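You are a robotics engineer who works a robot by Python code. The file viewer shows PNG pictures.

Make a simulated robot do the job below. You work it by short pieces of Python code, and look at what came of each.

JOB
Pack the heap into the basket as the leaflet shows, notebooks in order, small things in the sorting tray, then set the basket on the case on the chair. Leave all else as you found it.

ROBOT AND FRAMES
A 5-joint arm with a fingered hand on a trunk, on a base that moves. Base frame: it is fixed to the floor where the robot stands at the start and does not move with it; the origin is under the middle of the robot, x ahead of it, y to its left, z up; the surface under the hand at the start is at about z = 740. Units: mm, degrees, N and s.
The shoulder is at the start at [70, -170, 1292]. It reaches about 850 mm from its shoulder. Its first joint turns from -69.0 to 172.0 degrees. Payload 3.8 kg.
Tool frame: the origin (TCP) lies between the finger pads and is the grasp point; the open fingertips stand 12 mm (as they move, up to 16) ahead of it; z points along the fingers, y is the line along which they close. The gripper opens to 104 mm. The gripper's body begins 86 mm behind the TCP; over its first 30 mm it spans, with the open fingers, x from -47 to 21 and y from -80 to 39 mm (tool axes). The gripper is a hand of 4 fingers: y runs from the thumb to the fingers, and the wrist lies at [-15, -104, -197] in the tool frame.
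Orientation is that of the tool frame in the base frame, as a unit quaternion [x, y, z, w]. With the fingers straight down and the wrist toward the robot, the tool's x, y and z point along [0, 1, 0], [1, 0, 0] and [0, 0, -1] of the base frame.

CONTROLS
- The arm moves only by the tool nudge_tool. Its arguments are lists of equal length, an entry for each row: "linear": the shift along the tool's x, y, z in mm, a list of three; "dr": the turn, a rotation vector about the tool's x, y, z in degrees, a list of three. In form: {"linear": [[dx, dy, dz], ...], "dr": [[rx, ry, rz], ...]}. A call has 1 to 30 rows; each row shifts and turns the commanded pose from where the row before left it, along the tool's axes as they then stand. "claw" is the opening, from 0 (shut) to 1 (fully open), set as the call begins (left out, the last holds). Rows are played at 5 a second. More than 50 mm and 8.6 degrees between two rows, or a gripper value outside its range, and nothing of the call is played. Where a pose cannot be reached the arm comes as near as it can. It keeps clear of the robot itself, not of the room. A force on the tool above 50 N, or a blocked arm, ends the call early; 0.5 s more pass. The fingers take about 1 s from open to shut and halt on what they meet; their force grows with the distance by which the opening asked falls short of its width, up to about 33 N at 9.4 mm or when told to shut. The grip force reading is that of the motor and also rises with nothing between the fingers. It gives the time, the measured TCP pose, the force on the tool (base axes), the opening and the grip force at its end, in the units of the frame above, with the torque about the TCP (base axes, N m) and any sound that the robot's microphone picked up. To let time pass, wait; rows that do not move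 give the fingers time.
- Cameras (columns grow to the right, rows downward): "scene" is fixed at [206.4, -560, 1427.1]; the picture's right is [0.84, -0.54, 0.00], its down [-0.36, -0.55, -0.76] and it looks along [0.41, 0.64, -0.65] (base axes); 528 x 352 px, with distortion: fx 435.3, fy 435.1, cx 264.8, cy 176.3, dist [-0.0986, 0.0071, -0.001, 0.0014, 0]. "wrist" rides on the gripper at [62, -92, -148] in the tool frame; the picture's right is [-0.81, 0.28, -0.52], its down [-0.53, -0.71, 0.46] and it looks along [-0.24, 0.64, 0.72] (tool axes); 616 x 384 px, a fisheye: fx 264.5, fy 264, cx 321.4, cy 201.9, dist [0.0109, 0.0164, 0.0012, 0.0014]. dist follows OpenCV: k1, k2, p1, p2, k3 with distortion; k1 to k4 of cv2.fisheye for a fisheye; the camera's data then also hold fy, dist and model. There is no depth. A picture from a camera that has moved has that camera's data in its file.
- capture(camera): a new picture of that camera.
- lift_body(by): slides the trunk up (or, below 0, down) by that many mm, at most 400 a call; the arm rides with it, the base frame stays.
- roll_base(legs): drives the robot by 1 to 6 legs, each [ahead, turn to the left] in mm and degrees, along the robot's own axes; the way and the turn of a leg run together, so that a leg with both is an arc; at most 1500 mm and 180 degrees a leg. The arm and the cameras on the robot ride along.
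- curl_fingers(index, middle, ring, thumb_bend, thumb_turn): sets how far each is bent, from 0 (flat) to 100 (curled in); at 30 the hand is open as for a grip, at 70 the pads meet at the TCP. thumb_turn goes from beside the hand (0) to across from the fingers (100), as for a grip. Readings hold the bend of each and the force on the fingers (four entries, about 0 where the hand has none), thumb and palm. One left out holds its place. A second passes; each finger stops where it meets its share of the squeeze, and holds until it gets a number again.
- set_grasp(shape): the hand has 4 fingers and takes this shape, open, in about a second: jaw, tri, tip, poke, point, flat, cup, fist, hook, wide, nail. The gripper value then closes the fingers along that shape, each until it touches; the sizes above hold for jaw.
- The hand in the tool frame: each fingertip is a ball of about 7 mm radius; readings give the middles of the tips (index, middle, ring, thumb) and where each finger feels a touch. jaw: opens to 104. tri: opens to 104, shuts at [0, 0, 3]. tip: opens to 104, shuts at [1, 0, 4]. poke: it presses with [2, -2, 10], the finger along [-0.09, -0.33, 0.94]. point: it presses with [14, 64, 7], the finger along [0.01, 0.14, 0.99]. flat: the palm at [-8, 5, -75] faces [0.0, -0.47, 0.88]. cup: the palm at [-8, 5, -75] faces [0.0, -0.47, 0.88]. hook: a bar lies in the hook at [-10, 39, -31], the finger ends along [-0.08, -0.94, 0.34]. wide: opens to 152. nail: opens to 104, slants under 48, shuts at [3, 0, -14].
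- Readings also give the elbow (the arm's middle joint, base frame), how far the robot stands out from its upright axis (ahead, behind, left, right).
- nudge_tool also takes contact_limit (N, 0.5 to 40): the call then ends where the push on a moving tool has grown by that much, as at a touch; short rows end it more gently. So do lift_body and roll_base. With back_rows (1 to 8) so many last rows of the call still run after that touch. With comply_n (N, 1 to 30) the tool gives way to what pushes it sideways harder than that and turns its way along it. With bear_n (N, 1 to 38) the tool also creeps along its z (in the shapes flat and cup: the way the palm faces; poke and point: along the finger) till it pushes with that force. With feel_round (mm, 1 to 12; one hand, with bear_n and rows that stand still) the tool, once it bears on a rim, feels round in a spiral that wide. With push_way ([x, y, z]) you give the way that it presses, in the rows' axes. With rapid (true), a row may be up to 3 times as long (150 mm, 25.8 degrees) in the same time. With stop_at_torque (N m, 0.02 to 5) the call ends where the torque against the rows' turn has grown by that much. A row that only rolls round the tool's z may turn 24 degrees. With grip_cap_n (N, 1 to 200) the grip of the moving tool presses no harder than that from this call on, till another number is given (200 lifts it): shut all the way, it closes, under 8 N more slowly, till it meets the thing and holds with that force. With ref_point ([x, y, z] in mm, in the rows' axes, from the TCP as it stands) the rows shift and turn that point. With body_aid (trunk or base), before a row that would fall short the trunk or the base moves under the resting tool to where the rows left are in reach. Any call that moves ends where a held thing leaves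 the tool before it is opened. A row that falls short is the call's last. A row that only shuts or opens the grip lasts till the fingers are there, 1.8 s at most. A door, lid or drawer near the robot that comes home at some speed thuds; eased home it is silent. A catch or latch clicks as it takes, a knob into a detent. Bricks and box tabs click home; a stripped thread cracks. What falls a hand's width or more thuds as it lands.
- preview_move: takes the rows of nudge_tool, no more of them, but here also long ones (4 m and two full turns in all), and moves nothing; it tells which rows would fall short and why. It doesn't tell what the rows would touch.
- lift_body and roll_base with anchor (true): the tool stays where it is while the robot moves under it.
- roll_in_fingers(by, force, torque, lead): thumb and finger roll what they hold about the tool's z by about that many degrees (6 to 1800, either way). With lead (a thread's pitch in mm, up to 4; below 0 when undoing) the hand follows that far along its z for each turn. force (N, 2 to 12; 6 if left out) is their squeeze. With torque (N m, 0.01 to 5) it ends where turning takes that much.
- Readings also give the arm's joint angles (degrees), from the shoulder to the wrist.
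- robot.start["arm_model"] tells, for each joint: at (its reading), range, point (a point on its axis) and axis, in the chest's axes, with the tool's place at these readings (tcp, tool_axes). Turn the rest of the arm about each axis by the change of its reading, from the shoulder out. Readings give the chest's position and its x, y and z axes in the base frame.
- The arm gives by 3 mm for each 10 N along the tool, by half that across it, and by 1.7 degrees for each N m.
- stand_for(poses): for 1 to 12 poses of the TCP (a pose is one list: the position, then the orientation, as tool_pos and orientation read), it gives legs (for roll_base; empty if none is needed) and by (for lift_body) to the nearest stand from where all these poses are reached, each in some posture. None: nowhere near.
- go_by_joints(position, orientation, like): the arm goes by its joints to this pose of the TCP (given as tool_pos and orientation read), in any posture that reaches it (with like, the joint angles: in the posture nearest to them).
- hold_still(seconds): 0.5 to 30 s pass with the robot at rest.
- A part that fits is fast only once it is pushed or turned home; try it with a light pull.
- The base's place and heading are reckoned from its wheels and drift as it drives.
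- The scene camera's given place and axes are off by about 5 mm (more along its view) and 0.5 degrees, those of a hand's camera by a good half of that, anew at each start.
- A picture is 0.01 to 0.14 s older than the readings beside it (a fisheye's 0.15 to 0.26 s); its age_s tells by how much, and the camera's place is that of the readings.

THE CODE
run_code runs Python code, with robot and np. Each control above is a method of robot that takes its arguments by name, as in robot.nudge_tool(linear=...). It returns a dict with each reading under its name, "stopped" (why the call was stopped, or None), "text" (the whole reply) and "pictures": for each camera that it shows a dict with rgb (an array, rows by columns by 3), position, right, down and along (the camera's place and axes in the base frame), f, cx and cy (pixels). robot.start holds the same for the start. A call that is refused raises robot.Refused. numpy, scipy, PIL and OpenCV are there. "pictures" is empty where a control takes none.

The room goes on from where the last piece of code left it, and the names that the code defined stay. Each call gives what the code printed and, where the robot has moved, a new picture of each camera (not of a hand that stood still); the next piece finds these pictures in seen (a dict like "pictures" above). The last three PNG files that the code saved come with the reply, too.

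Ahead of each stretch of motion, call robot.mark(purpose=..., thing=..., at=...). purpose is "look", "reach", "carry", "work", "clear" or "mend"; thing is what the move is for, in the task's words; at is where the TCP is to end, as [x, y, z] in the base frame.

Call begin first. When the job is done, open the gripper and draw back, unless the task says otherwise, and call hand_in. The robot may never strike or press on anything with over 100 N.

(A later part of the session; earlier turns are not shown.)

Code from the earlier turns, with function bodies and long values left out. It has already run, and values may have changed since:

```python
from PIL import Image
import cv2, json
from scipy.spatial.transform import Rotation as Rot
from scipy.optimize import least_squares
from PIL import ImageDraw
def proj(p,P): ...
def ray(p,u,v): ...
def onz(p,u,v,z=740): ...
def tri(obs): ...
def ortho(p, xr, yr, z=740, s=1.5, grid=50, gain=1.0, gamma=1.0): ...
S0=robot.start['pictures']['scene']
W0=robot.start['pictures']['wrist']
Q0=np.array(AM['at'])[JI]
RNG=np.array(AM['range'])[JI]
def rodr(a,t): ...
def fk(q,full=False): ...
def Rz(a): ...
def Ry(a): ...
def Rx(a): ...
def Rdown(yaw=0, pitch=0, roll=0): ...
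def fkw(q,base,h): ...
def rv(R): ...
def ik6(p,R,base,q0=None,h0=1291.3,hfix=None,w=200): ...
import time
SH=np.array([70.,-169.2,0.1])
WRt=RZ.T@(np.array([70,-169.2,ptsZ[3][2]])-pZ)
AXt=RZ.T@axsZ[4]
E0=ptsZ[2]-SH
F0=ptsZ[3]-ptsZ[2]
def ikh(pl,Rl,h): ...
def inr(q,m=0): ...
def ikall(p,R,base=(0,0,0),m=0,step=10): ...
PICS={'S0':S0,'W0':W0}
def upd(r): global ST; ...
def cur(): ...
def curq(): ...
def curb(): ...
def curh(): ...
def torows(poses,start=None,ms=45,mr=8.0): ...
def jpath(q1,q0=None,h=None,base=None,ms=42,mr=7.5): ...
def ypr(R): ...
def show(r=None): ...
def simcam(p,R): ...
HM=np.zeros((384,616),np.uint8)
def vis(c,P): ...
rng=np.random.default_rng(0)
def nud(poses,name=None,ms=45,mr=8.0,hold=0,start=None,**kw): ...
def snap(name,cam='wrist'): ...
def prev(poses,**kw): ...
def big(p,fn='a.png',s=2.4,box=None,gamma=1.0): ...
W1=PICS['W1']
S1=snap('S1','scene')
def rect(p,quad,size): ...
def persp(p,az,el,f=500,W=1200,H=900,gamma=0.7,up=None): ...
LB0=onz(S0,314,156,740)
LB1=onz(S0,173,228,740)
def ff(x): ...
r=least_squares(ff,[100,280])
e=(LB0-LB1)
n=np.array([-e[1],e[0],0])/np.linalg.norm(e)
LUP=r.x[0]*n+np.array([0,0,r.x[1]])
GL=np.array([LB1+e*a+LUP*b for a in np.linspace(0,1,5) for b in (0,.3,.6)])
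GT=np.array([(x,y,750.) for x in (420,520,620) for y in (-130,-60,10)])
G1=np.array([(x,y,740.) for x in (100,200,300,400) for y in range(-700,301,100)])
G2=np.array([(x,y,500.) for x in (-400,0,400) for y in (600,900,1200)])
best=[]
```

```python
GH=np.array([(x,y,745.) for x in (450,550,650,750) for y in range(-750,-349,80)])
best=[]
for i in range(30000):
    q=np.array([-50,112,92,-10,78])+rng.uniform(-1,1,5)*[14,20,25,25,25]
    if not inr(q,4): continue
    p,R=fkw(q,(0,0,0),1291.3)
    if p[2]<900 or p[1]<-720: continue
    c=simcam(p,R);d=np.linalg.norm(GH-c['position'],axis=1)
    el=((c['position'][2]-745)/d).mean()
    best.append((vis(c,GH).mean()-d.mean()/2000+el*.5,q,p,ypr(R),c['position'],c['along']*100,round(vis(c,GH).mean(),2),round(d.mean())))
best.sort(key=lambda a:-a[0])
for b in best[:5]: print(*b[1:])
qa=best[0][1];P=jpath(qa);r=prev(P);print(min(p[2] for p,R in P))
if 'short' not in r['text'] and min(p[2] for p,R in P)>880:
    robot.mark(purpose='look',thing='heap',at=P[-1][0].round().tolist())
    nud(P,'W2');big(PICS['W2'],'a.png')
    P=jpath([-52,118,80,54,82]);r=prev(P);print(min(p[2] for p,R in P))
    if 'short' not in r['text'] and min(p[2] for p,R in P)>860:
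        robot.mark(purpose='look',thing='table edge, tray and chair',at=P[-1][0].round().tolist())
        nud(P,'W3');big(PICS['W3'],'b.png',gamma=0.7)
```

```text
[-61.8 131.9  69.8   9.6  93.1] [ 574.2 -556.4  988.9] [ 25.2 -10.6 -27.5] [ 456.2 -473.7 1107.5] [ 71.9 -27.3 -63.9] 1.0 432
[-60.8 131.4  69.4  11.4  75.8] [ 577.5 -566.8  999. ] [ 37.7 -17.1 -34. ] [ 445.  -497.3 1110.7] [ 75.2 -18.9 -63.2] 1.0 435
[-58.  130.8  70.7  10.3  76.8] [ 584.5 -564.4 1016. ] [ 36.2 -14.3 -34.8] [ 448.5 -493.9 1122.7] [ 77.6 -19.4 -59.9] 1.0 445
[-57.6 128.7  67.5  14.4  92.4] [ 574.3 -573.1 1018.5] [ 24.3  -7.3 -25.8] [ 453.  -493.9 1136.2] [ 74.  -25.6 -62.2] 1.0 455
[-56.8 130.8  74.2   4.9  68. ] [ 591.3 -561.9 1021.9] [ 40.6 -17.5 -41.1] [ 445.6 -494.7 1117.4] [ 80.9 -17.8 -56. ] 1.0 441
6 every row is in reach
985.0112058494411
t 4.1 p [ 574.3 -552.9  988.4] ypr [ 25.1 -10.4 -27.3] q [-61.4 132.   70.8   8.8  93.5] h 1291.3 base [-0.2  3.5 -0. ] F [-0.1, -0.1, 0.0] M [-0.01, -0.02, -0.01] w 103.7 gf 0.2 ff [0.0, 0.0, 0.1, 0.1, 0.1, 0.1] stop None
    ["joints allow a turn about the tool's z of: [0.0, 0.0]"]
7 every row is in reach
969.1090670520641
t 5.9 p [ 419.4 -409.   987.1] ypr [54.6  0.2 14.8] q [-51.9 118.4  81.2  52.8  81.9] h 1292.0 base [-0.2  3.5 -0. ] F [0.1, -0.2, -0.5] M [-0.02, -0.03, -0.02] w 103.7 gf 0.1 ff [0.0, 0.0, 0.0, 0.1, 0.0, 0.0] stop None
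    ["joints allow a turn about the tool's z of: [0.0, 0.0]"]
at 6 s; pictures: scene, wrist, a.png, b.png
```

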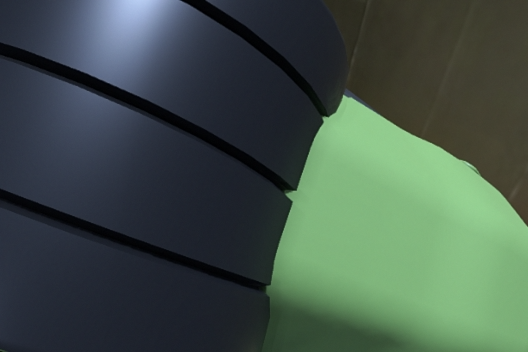

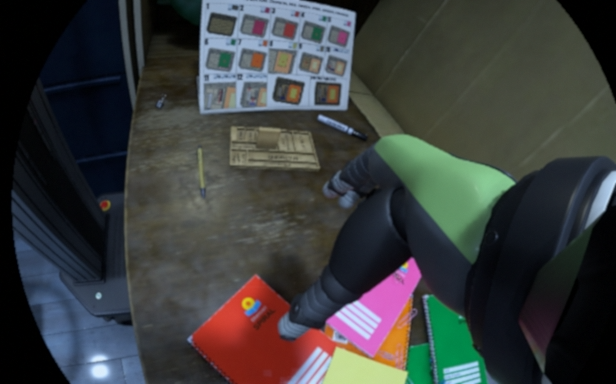

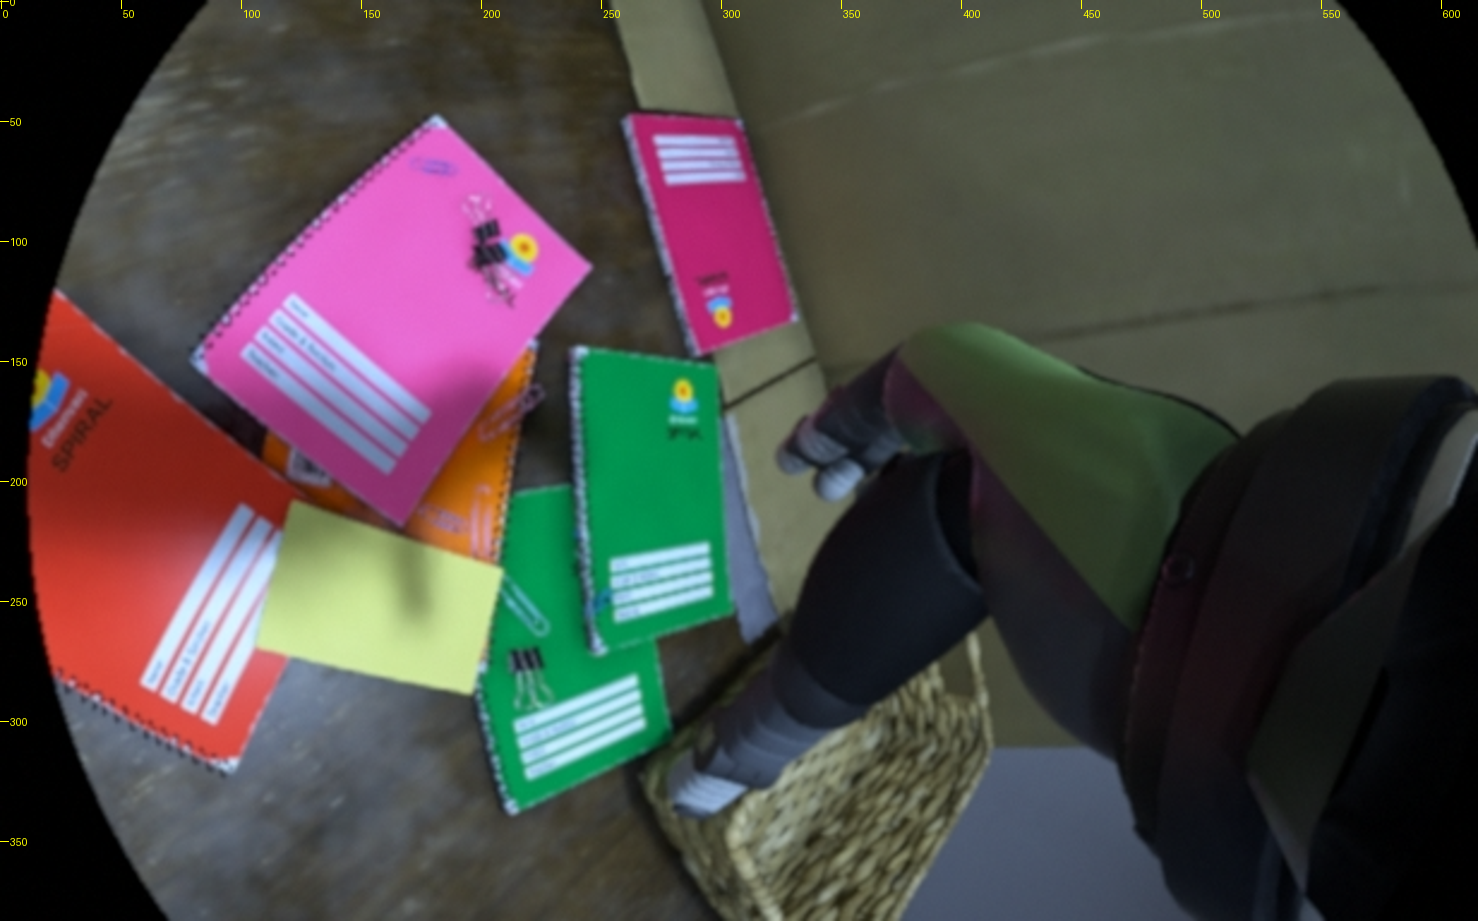

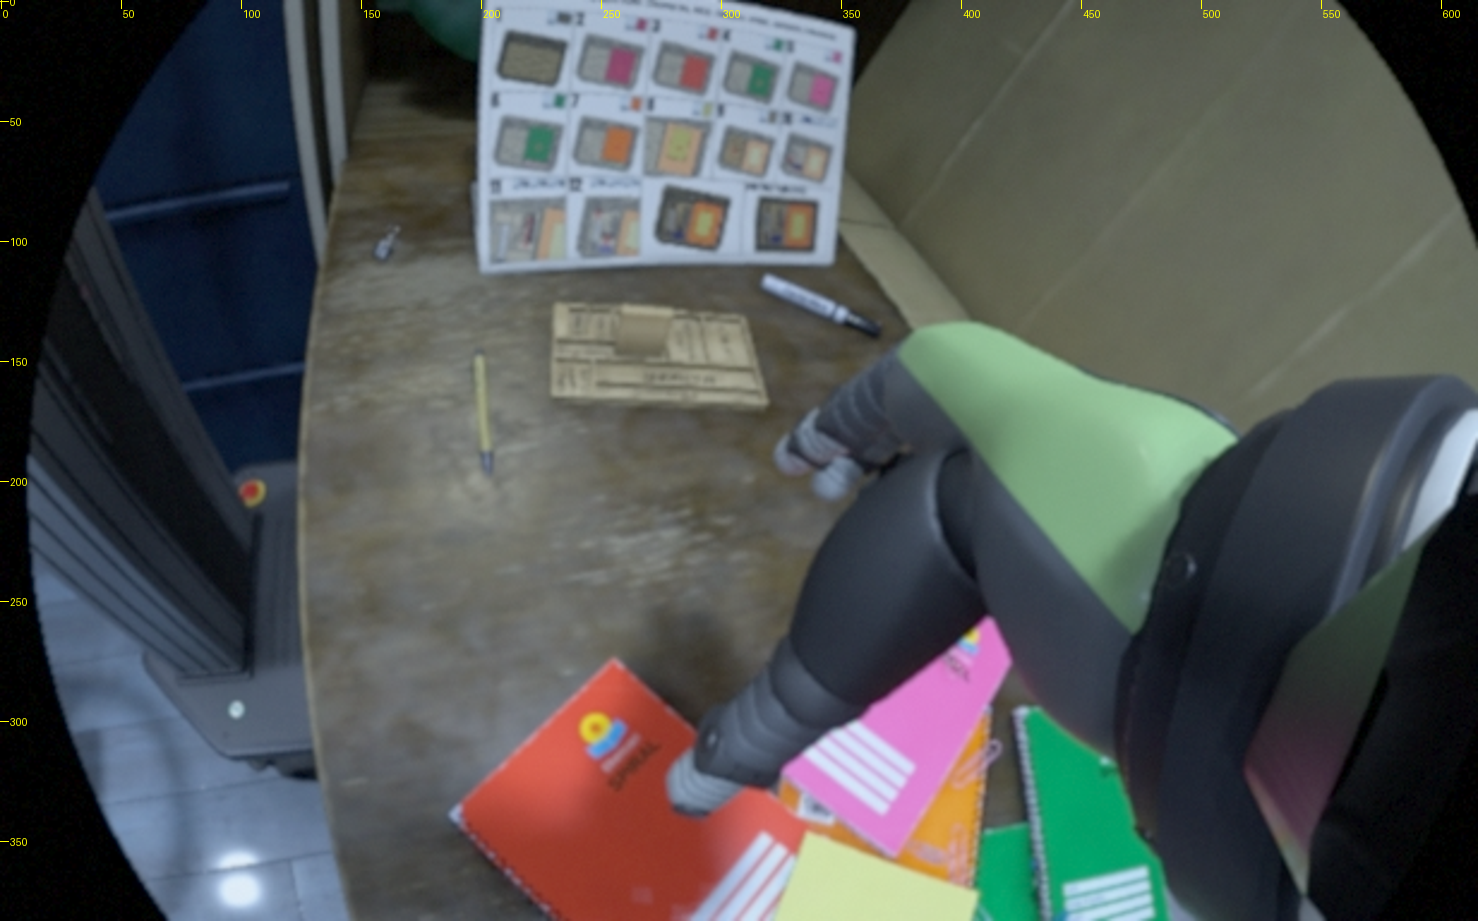

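```python
W2=PICS['W2'];W3=PICS['W3']
def corr(p,x):
    M=np.array([p['right'],p['down'],p['along']]).T;u_,_,v_=np.linalg.svd(M);M=u_@v_
    c=dict(p);c['position']=p['position']+M@x[:3];M=M@Rot.from_rotvec(np.radians(x[3:6])).as_matrix()
    c.update(right=M[:,0],down=M[:,1],along=M[:,2]);return c
def patch(p,X,half=30,res=1.0):
    g=np.arange(-half,half+.01,res);P=np.stack(np.broadcast_arrays(X[0]+g[:,None],X[1]+g[None,:],np.full((1,1),X[2])),-1)
    uv=proj(p,P).astype(np.float32)
    ok=(uv[...,0]>1)&(uv[...,0]<p['rgb'].shape[1]-2)&(uv[...,1]>1)&(uv[...,1]<p['rgb'].shape[0]-2)
    if not ok.all(): return None
    if p['model']=='fisheye' and p.get('mask',HM)[uv[...,1].astype(int),uv[...,0].astype(int)].any(): return None
    return cv2.remap(p['rgb'],uv[...,0],uv[...,1],cv2.INTER_CUBIC).astype(np.float32)
def hp(a):
    g=a.mean(2) if a.ndim==3 else a
    g=np.log(g+10);return cv2.GaussianBlur(g,(0,0),1.5)-cv2.GaussianBlur(g,(0,0),8)
def match(pa,pb,X,half=22,srch=12):
    A=patch(pa,X,half);B=patch(pb,X,half+srch)
    if A is None or B is None: return None
    A=patch(pa,X,half+srch)
    if A is None: return None
    a=hp(A)[srch:-srch,srch:-srch];m=cv2.matchTemplate(hp(B),a,cv2.TM_CCOEFF_NORMED);_,s,_,(j,i)=cv2.minMaxLoc(m)
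    if i in(0,2*srch) or j in(0,2*srch): return None
    ci=m[i-1,j]-2*s+m[i+1,j];cj=m[i,j-1]-2*s+m[i,j+1];cij=(m[i+1,j+1]+m[i-1,j-1]-m[i+1,j-1]-m[i-1,j+1])/4
    Hs=np.array([[ci,cij],[cij,cj]]);ev=np.linalg.eigvalsh(-Hs)
    if ev[0]<0.004: return None
    d=-np.linalg.solve(Hs,[(m[i+1,j]-m[i-1,j])/2,(m[i,j+1]-m[i,j-1])/2])
    return s,X+np.array([i-srch+d[0],j-srch+d[1],0])
def collect(pics,pts,thr=0.75,**kw):
    tr=[]
    for X in pts:
        X=np.array(X,float)
        av=[k for k in pics if patch(pics[k],X,kw.get('half',22)+kw.get('srch',12)) is not None]
        if len(av)<2: continue
        k0=min(av,key=lambda k:np.linalg.norm(pics[k]['position']-X));o=[(k0,*proj(pics[k0],X))]
        for k in av:
            if k==k0: continue
            m=match(pics[k0],pics[k],X,**kw)
            if m and m[0]>thr: o.append((k,*proj(pics[k],m[1])))
        if len(o)>1: tr.append((X,o))
    return tr
pics={k:PICS[k] for k in ('W0','W1','W2','W3')}
pts=[(x,y,738) for x in range(300,960,30) for y in range(-900,80,30)]
TR=collect(pics,pts,thr=0.8,half=20,srch=14);print(len(TR),sum(len(o)>2 for X,o in TR))
def ba(pics,TR,x0=None,sp=0.4,sr=0.05):
    ks=list(pics);n=len(ks)
    def rays(x):
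        cs={k:corr(corr(pics[k],x[:6]),x[6+6*i:12+6*i]) for i,k in enumerate(ks)};return cs
    loc={(t,j):np.array([pics[k]['right'],pics[k]['down'],pics[k]['along']])@ray(pics[k],u,v) for t,(X,o) in enumerate(TR) for j,(k,u,v) in enumerate(o)}
    def f(x,full=False):
        cs=rays(x);Ms={k:np.array([c['right'],c['down'],c['along']]).T for k,c in cs.items()};res=[];Xs=[]
        for t,(X,o) in enumerate(TR):
            ds=np.array([Ms[k]@loc[t,j] for j,(k,u,v) in enumerate(o)]);ds/=np.linalg.norm(ds,axis=1)[:,None];ps=np.array([cs[k]['position'] for k,u,v in o])
            w=1/np.linalg.norm(ps-X,axis=1)**2
            Mm=(np.eye(3)-ds[:,:,None]*ds[:,None,:])*w[:,None,None];Y=np.linalg.solve(Mm.sum(0),np.einsum('nij,nj->i',Mm,ps));Xs.append(Y)
            e=Y-ps;e/=np.linalg.norm(e,axis=1)[:,None];res.append(((e-ds)*264/0.3).ravel())
        if full: return cs,np.array(Xs),res
        return np.r_[np.concatenate(res),x[:3]/3,x[3:6]/0.35,(x[6:].reshape(n,6)/[sp,sp,sp,sr,sr,sr]).ravel()]
    r=least_squares(f,np.zeros(6+6*n) if x0 is None else x0,loss='soft_l1',max_nfev=25)
    return r.x,*f(r.x,True)
t=time.time();x,cs,Xs,res=ba(pics,TR);print(time.time()-t);print(np.round(x.reshape(-1,6),2).tolist());print(np.median([np.abs(r).max()*.3 for r in res]))
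for (X,o),Y,r in zip(TR,Xs,res):
    if len(o)>2: print(Y,[k for k,u,v in o],round(np.abs(r).max()*.3,2))
```

```text
196 14
12.161116361618042
[[1.04, 6.32, -10.74, -0.28, 0.1, 0.21], [-0.08, -0.02, -0.57, 0.15, -0.03, -0.06], [0.15, 0.41, 0.09, -0.01, 0.0, 0.03], [-0.54, -0.87, 0.31, -0.02, -0.03, -0.01], [0.38, 0.16, -0.06, -0.03, 0.14, 0.04]]
0.0754656238140089
[ 406.9 -592.7  750.4] ['W1', 'W0', 'W2'] 0.17
[ 439.8 -661.5  736.2] ['W1', 'W0', 'W2'] 0.16
[ 440.2 -631.5  735.4] ['W1', 'W0', 'W2'] 0.13
[ 470.2 -692.2  736.1] ['W1', 'W0', 'W2'] 0.1
[ 470.9 -662.8  734.7] ['W1', 'W0', 'W2'] 0.2
[ 499.7 -721.8  737.5] ['W1', 'W0', 'W2'] 0.15
[ 500.9 -692.7  735.9] ['W1', 'W0', 'W2'] 0.07
[ 526.6 -746.   743.7] ['W1', 'W0', 'W2'] 0.1
[ 527.5 -717.4  742.5] ['W1', 'W0', 'W2'] 0.16
[ 550.4 -476.3  755.5] ['W1', 'W0', 'W2'] 0.15
[ 559.3 -453.4  751.9] ['W2', 'W0', 'W3'] 0.45
[ 578.1 -476.1  756.9] ['W1', 'W0', 'W2'] 0.18
[ 864.1 -485.6  742.3] ['W2', 'W0', 'W1'] 0.1
[ 893.5 -485.6  743.2] ['W2', 'W0', 'W1'] 0.15
at 6 s; pictures: none, as the robot has not moved
```

```python
CAL=x[:6].copy()
def tipsw(st):
    p=np.array(st['tool_pos']);R=Rot.from_quat(st['orientation']).as_matrix();return p+np.array(st['fingertips'])@R.T
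def drawtips(p,cals,box,s=10,fn='a.png'):
    im=big(p,fn,s=s,box=box,gamma=0.7);d=ImageDraw.Draw(im)
    for cal,col in zip(cals,['red','cyan','yellow']):
        c=corr(p,cal)
        for T in tipsw(p['st']):
            uv=proj(c,T);r=7/np.linalg.norm(T-c['position'])*264*s;u=(uv[0]+.5-box[0])*s;v=(uv[1]+.5-box[1])*s
            d.ellipse([u-r,v-r,u+r,v+r],outline=col)
    im.save(fn)
drawtips(W3,[np.zeros(6),CAL],(260,160,390,350),s=6)
ortho(cs['W2'],(280,1020),(-850,-230),z=748,s=2).save('b.png')
ortho(cs['W3'],(0,900),(-700,400),z=738,s=1.3,gamma=0.8).save('c.png')
```

```text
at 6 s; pictures: a.png, b.png, c.png
```

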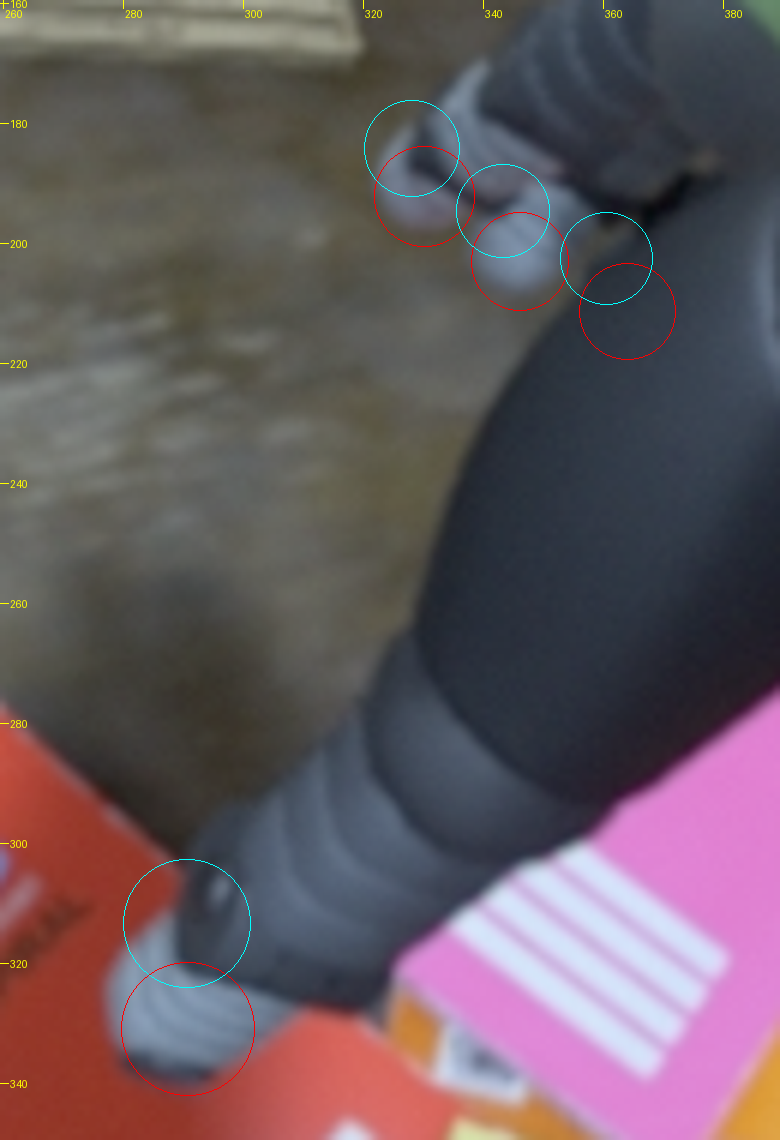

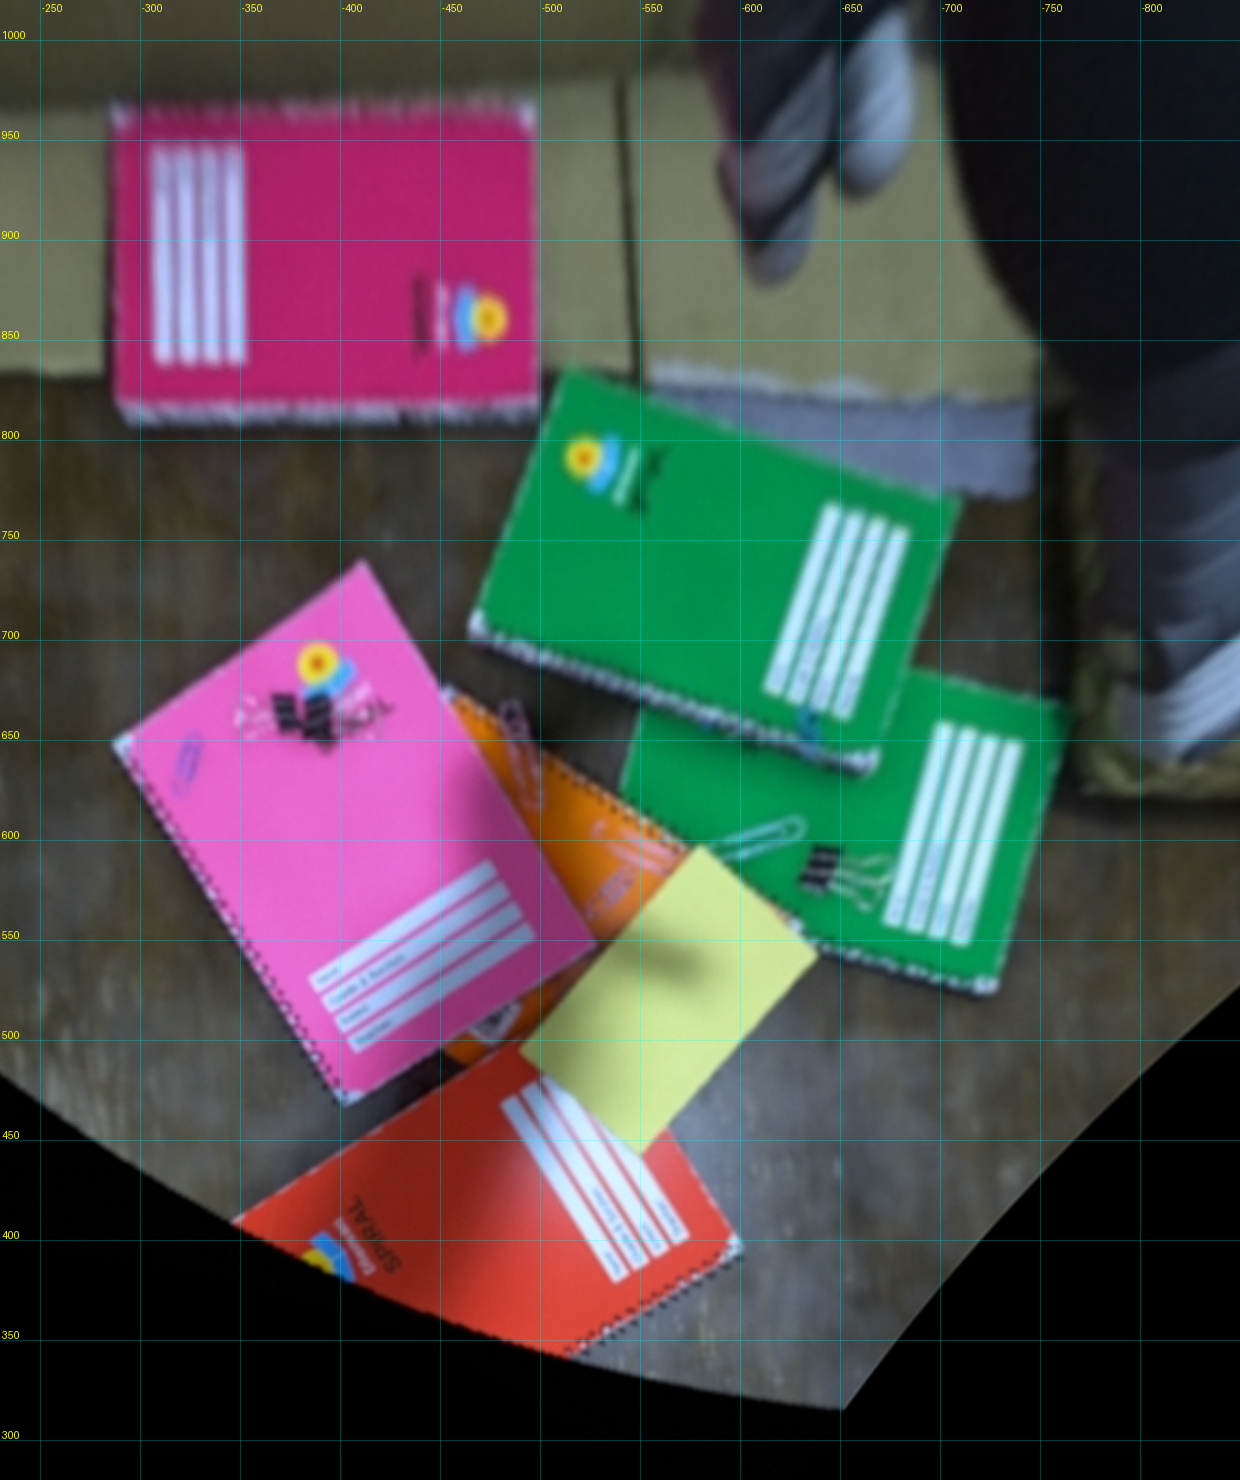

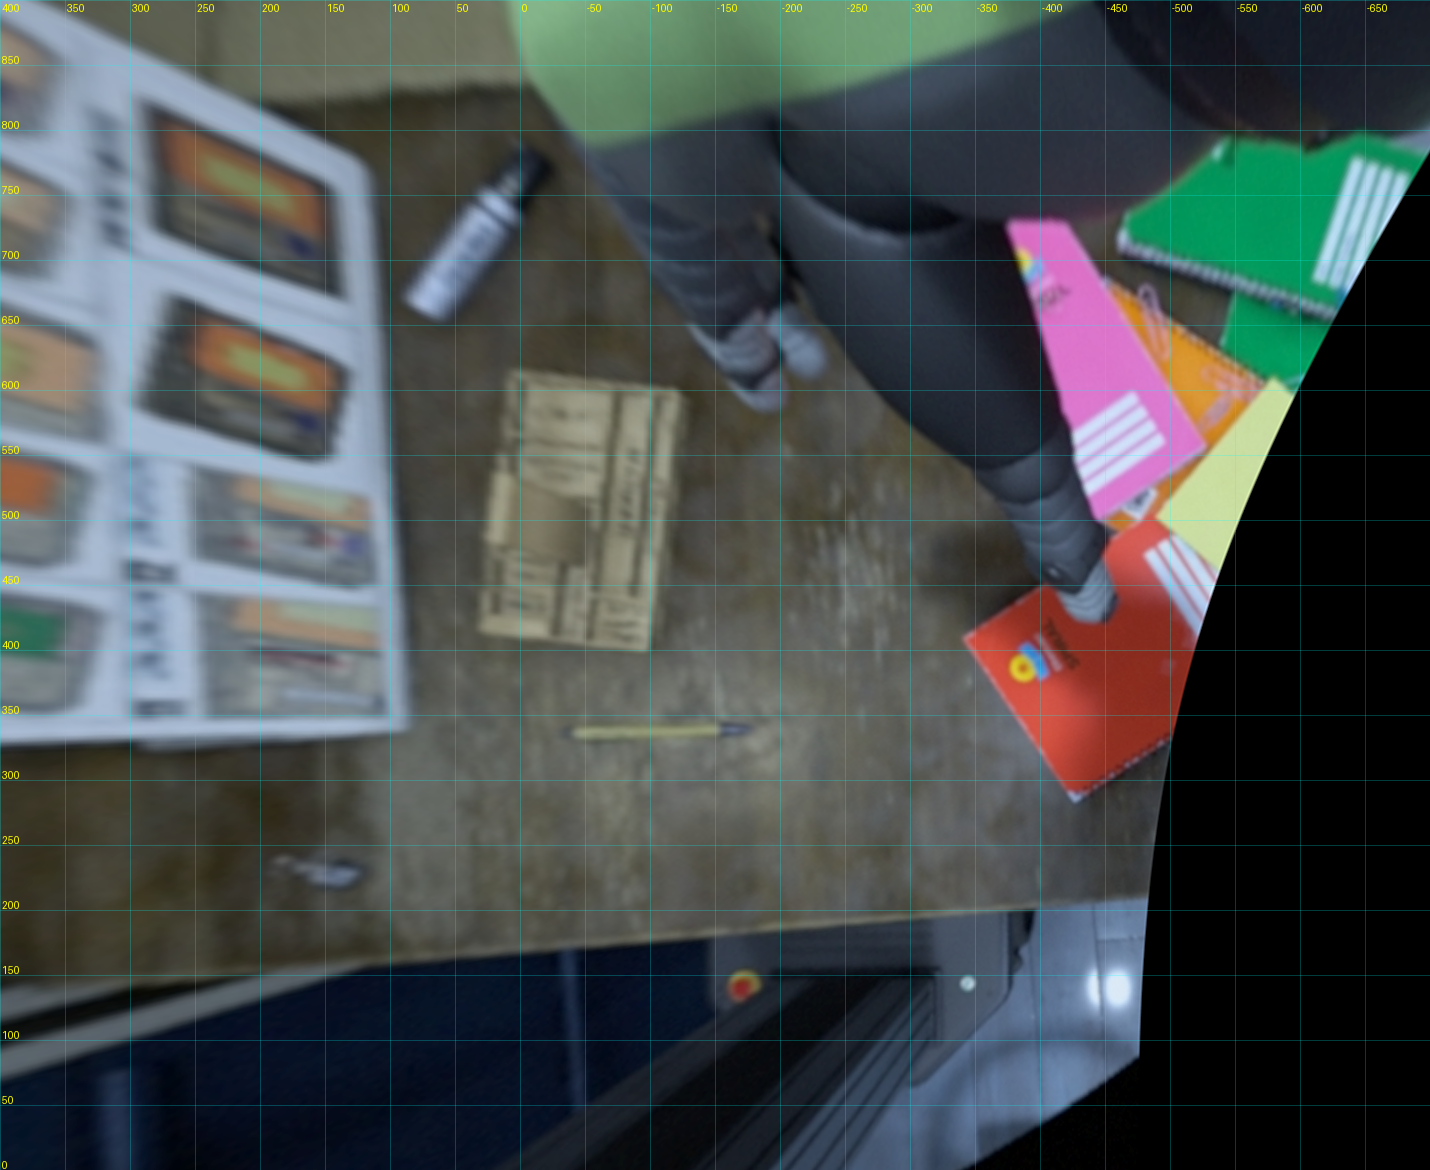

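```python
persp(W3,110,-35,f=520,W=1300,H=1100,gamma=0.5).save('a.png')
big(W3,'b.png',s=9,box=(140,60,300,180),gamma=0.9)
TIPOBS=[([6.5,58.6,3.4],(329.3,189.7)),([-10.9,59.5,4.4],(345.3,200.7)),([-0.2,-58.2,1.8],(288,328))]
def corr(p,x):
    M=np.array([p['right'],p['down'],p['along']]).T;u_,_,v_=np.linalg.svd(M);M=u_@v_
    c=dict(p);c['position']=p['position']+M@x[:3];M=M@Rot.from_rotvec(np.radians(x[3:6])).as_matrix()
    c.update(right=M[:,0],down=M[:,1],along=M[:,2])
    if len(x)>6: c.update(f=p['f']*(1+x[6]/100),fy=p['fy']*(1+x[6]/100),cx=p['cx']+x[7],cy=p['cy']+x[8])
    return c
def raysv(p,uv):
    x=(uv[:,0]-p['cx'])/p['f'];y=(uv[:,1]-p['cy'])/p['fy'];td=np.hypot(x,y)+1e-12;k=p['dist'];th=td.copy()
    for _ in range(6):
        g=th*(1+k[0]*th**2+k[1]*th**4+k[2]*th**6+k[3]*th**8)-td;th-=g/(1+3*k[0]*th**2+5*k[1]*th**4+7*k[2]*th**6+9*k[3]*th**8)
    c=np.stack([np.sin(th)*x/td,np.sin(th)*y/td,np.cos(th)],1);return c@np.array([p['right'],p['down'],p['along']])
def ba(pics,TR,x0=None,sp=0.5,sr=0.1,si=(0.3,0.7,0.7),stip=1.0,spx=0.3,extra=None):
    ks=list(pics);n=len(ks);ob=[(t,ks.index(k),u,v) for t,(X,o) in enumerate(TR) for k,u,v in o];ob=np.array(ob);ti=ob[:,0].astype(int);ki=ob[:,1].astype(int)
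    X0=np.array([X for X,o in TR]);c0=simcam(np.zeros(3),np.eye(3))
    def f(x,full=False):
        cs={k:corr(corr(pics[k],x[:9]),x[9+6*i:15+6*i]) for i,k in enumerate(ks)};ds=np.zeros((len(ob),3));ps=ds.copy()
        for i,k in enumerate(ks): ds[ki==i]=raysv(cs[k],ob[ki==i,2:]);ps[ki==i]=cs[k]['position']
        w=1/np.linalg.norm(ps-X0[ti],axis=1)**2;Mm=(np.eye(3)-ds[:,:,None]*ds[:,None,:])*w[:,None,None]
        A=np.zeros((len(TR),3,3));b=np.zeros((len(TR),3));np.add.at(A,ti,Mm);np.add.at(b,ti,np.einsum('nij,nj->ni',Mm,ps))
        Y=np.linalg.solve(A,b[...,None])[...,0];e=Y[ti]-ps;e/=np.linalg.norm(e,axis=1)[:,None];res=(e-ds)*264
        cc=corr(c0,x[:9]);rt=np.concatenate([proj(cc,T)-uv for T,uv in TIPOBS])
        if full:
            m=np.zeros(len(TR));np.maximum.at(m,ti,np.linalg.norm(res,axis=1));return cs,Y,m,rt
        r=res/spx;r=r/(1+(r**2).sum(1,keepdims=True))**.25
        return np.r_[r.ravel(),rt/stip,x[:3]/[2,2,3],x[3:6]/0.3,x[6:9]/si,(x[9:].reshape(n,6)/[sp,sp,sp,sr,sr,sr]).ravel(),extra(Y) if extra else []]
    r=least_squares(f,np.zeros(9+6*n) if x0 is None else x0,max_nfev=30)
    return r.x,r.cost,*f(r.x,True)
for si in [(0.01,0.01,0.01),(0.5,1.5,1.5)]:
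    x,cost,cs,Xs,m,rt=ba(pics,TR,si=si);print('cost',cost,np.round(x[:9],2).tolist(),np.round(x[9:].reshape(-1,6),2).tolist(),np.median(m),rt)
    tb=(m<0.4)&(((Xs[:,1]>-270)&(Xs[:,1]<-150)&(Xs[:,0]<800))|((Xs[:,1]<-620)&(Xs[:,0]<500)))
    A=np.c_[np.ones(tb.sum()),Xs[tb,0]-500,Xs[tb,1]+450];co=np.linalg.lstsq(A,Xs[tb,2],rcond=None)[0];print(tb.sum(),np.round(co,4).tolist(),np.std(A@co-Xs[tb,2]))
```

```text
cost 142.9239563620025 [2.68, 0.3, -6.3, -0.26, -0.03, 0.03, -0.0, -0.0, -0.0] [[-0.29, 0.04, -0.72, 0.04, -0.13, -0.05], [0.23, 0.0, -0.67, 0.12, -0.06, 0.07], [-0.29, -0.04, 0.26, 0.01, -0.07, -0.02], [1.04, 0.82, 0.18, -0.29, 0.35, 0.0]] 0.0982848061910134 [-1.4  1.1 -1.9  0.6  1.2 -3.7]
44 [742.2503, -0.0636, 0.0275] 3.654936285487611
cost 137.24115132179924 [2.36, -0.36, -3.66, -0.08, -0.18, -0.03, -0.83, -1.05, -1.93] [[-0.23, 0.18, -0.71, 0.07, -0.15, -0.04], [0.33, -0.03, -0.68, 0.07, -0.02, 0.04], [-0.25, -0.07, 0.45, -0.0, -0.05, -0.01], [0.89, 0.71, 0.17, -0.25, 0.3, 0.01]] 0.09410059276524674 [-1.4  0.7 -1.9  0.2  1.  -3.1]
45 [741.0282, -0.0492, 0.0113] 3.7903999561966635
at 6 s; pictures: a.png, b.png
```

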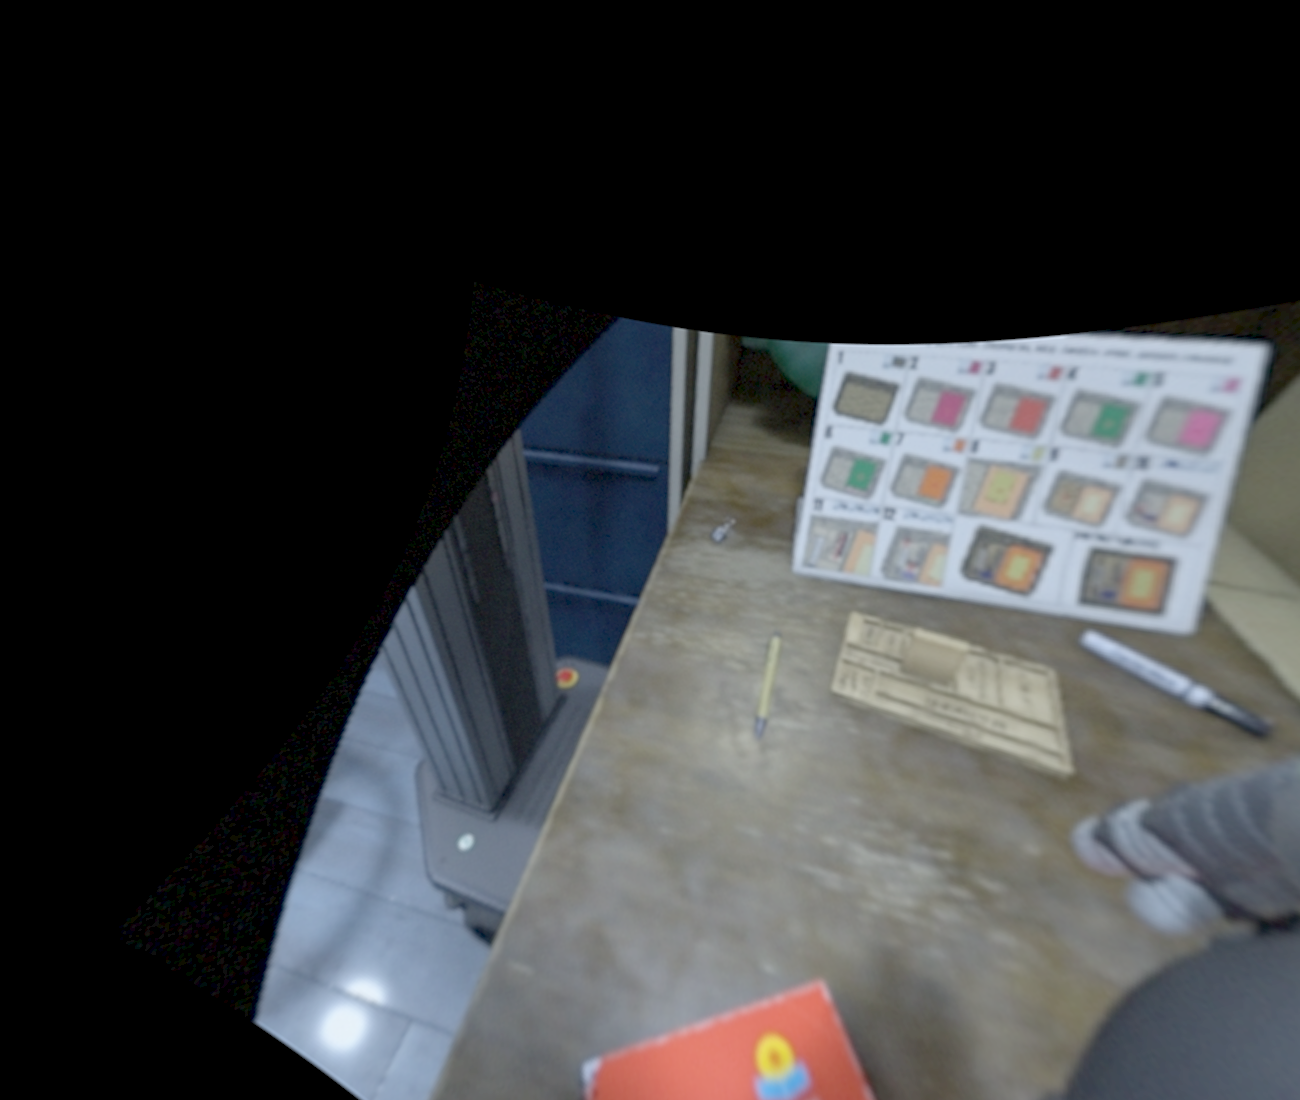

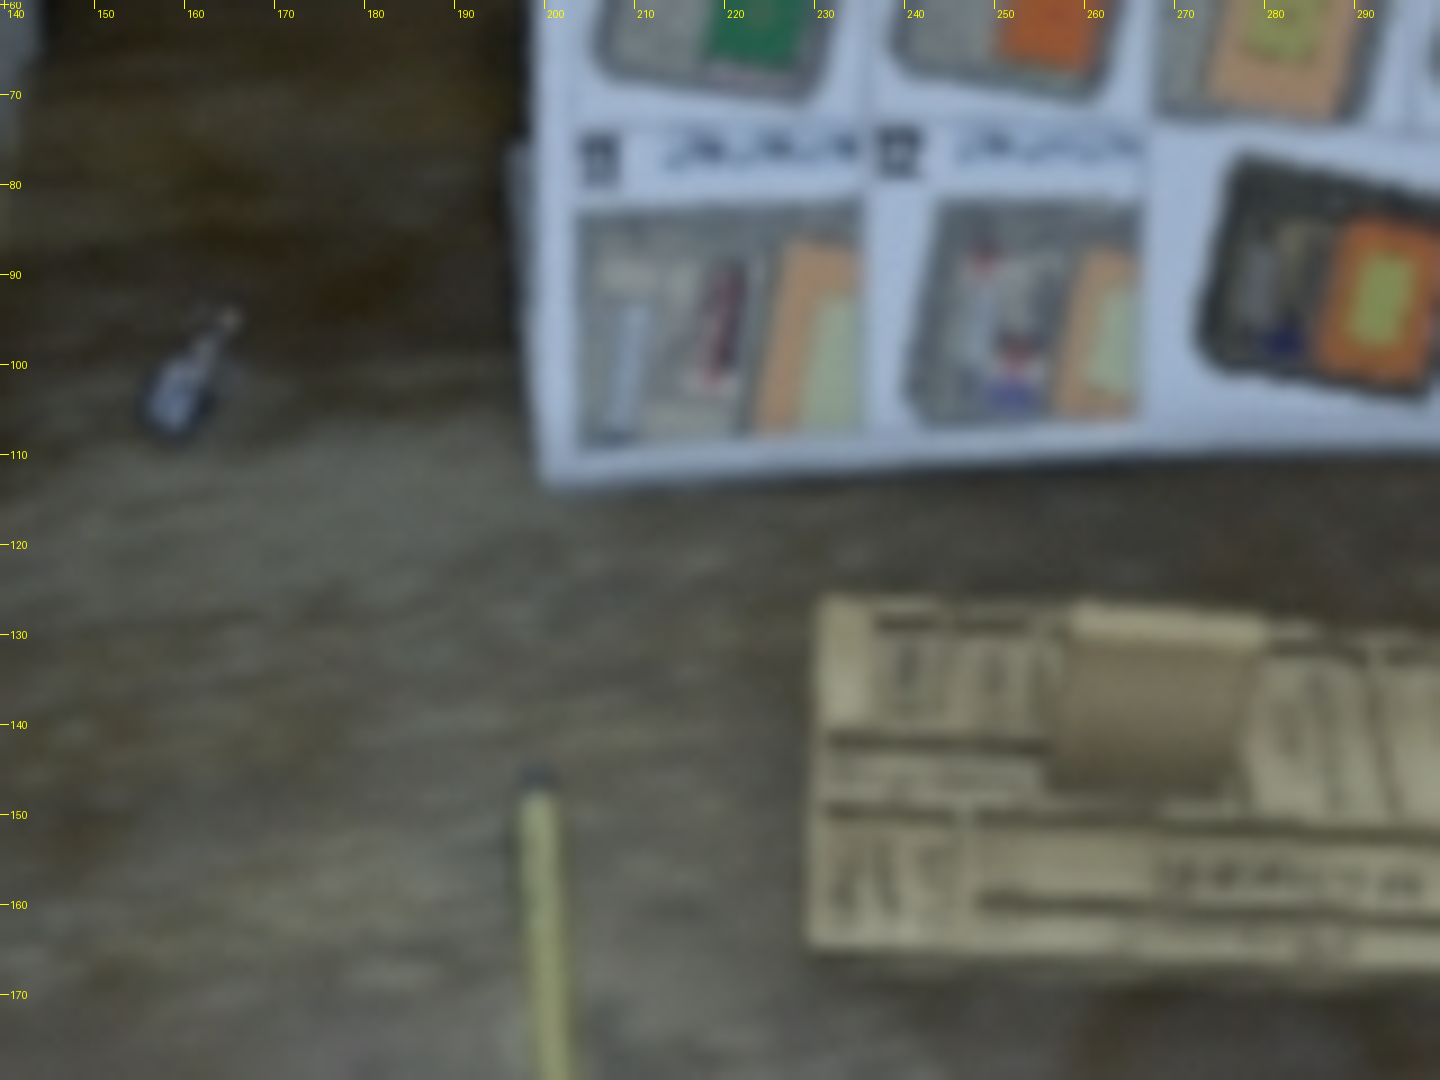

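```python
W3b=snap('W3b')
print(W3['position'],W3b['position'],(W3['along']*1000),(W3b['along']*1000),W3['age_s'],W3b['age_s'])
for box in [(200,20,330,160),(190,270,260,350)]:
    a=W3['rgb'][box[1]:box[3],box[0]:box[2]].mean(2);b=W3b['rgb'][box[1]:box[3],box[0]:box[2]].mean(2)
    print(cv2.phaseCorrelate(a,b,cv2.createHanningWindow(a.shape[::-1],cv2.CV_64F)))
r=robot.capture(camera='wrist');print(r['text'])
```

```text
[ 348.1 -472.1 1147.1] [ 348.1 -472.1 1147.1] [ 415.3  500.2 -759.8] [ 415.3  500.2 -759.8] 0.209 0.209
((0.496770626721343, -0.04841823802381384), 0.868460907392227)
((-0.06011137168139413, -0.06484025580375175), 0.9874738370507584)
taken
at 6 s; pictures: none, as the robot has not moved
```

```python
big(W3,'a.png',s=5,box=(0,0,200,384),gamma=0.5)
for n,uv in dict(colFR=(103,281),colRR=(74,283),colFL=(108,213),baseRR1=(92,314),baseRR2=(60,275),baseL=(112,192),estop=(105,205)).items(): print(n,[onz(W3,*uv,z) for z in (150,200,250,300)])
def ikfast(p,R,base=(0,0,0),m=3,hs=np.arange(800,1481,8.)):
    B=Rz(base[2]);pl=B.T@(np.array(p,float)-[base[0],base[1],0]);Rl=B.T@R
    Wc=pl+Rl@WRt-SH;a=Rl@AXt;Wz=Wc[2]-hs
    L1=np.linalg.norm(E0);L2=np.linalg.norm(F0);c=(Wc[0]**2+Wc[1]**2+Wz**2-L1*L1-L2*L2)/(2*L1*L2)
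    with np.errstate(invalid='ignore'):
        q4=np.arccos(c)+np.arctan2(E0[0],-E0[2])-np.arctan2(F0[0],-F0[2])
        w0x=E0[0]+np.cos(q4)*F0[0]-np.sin(q4)*F0[2];w0z=E0[2]+np.sin(q4)*F0[0]+np.cos(q4)*F0[2]
        s=Wc[1]/w0z;res=[]
        for q2 in (np.arcsin(s),np.pi-np.arcsin(s)):
            q1=np.arctan2(Wc[0],-Wz)-np.arctan2(w0x,-w0z*np.cos(q2))
            az=-np.sin(q1)*a[0]+np.cos(q1)*a[2]
            mis=np.cos(q2)*a[1]-np.sin(q2)*az
            for i in np.nonzero((mis[:-1]*mis[1:]<=0)&(mis[:-1]!=mis[1:]))[0]:
                hh=hs[i]+(hs[i+1]-hs[i])*mis[i]/(mis[i]-mis[i+1])
                for q,mi in ikh(pl,Rl,hh):
                    if abs(mi)<0.3 and inr(q,m): res.append((q,hh))
    return res
print(ikfast((439.6,-438,903),Rdown(0)))
for y in [-250,-350,-450,-550,-650,-750,-850]:
  for x in [-150,0,150,300]:
    s=''
    for yaw in range(-180,181,20):
        r=ikfast((x,y,750),Rdown(yaw))
        if r: s+=' %d:%s'%(yaw,'/'.join('%d%s'%(h,'a' if q[1]>90 else 'b') for q,h in r))
    print(x,y,s)
```

```text
colFR [array([-117.8,  -81.7,  150. ]), array([ -94.4, -101.3,  200. ]), array([ -71. , -120.9,  250. ]), array([ -47.7, -140.4,  300. ])]
colRR [array([-251.3,  -81.2,  150. ]), array([-221.3, -100.8,  200. ]), array([-191.2, -120.4,  250. ]), array([-161.2, -140. ,  300. ])]
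colFL [array([-122.3,  232.3,  150. ]), array([-98.7, 197. , 200. ]), array([-75.1, 161.7, 250. ]), array([-51.6, 126.3, 300. ])]
baseRR1 [array([-164., -209.,  150.]), array([-138.3, -222.2,  200. ]), array([-112.7, -235.4,  250. ]), array([ -87. , -248.6,  300. ])]
baseRR2 [array([-323.8,  -43.3,  150. ]), array([-290.1,  -64.8,  200. ]), array([-256.4,  -86.3,  250. ]), array([-222.7, -107.8,  300. ])]
baseL [array([-119. ,  348.6,  150. ]), array([-95.5, 307.5, 200. ]), array([-72.1, 266.3, 250. ]), array([-48.7, 225.2, 300. ])]
estop [array([-144.2,  277.6,  150. ]), array([-119.6,  240. ,  200. ]), array([-94.9, 202.4, 250. ]), array([-70.2, 164.8, 300. ])]
[(array([-53. , 108.9, 104. , -14. , 108.9]), np.float64(1291.0062731446367))]
-150 -250  0:1444b
0 -250  0:1445b
150 -250  0:1351b
300 -250  60:1147a 80:1143a 100:1139a
-150 -350  0:1422b
0 -350  -140:1320b 0:1431b
150 -350  0:1359b
300 -350  -160:1382b -60:1151b -40:1198b -20:1171b 0:1203b
-150 -450  -140:1458b 0:1379b
0 -450  -120:1341b 0:1403b
150 -450  -140:1456b -120:1361b -100:1295b -20:1450b 0:1352b 20:1309b
300 -450  -140:1349b -120:1281b -100:1259b -80:1263b -60:1279b -40:1340b -20:1240b 0:1244b
-150 -550 
0 -550  -120:1459b -20:1415b 0:1354b
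150 -550  -120:1448b -100:1394b -80:1322b -40:1462b -20:1370b 0:1322b 20:1284b
300 -550  -140:1385b -120:1366b -100:1355b -80:1361b -60:1401b -20:1246b
-150 -650  -80:1367a -60:1331a
0 -650  -40:1373b -20:1323b 0:1268b 20:1213b
150 -650  -60:1319b -40:1329b -20:1300b 0:1259b 20:1214b
300 -650  -120:1356b -100:1382b 60:1025a
-150 -750  -60:846a -40:997a/1055a
0 -750  -80:1272b -60:1286b
150 -750  -60:1232b -40:1229b -20:1191b 0:1120b
300 -750 
-150 -850  -120:818a -100:855a
0 -850  -60:860a
150 -850  -140:908b
300 -850  -100:915b -80:846b
at 6 s; pictures: a.png
```

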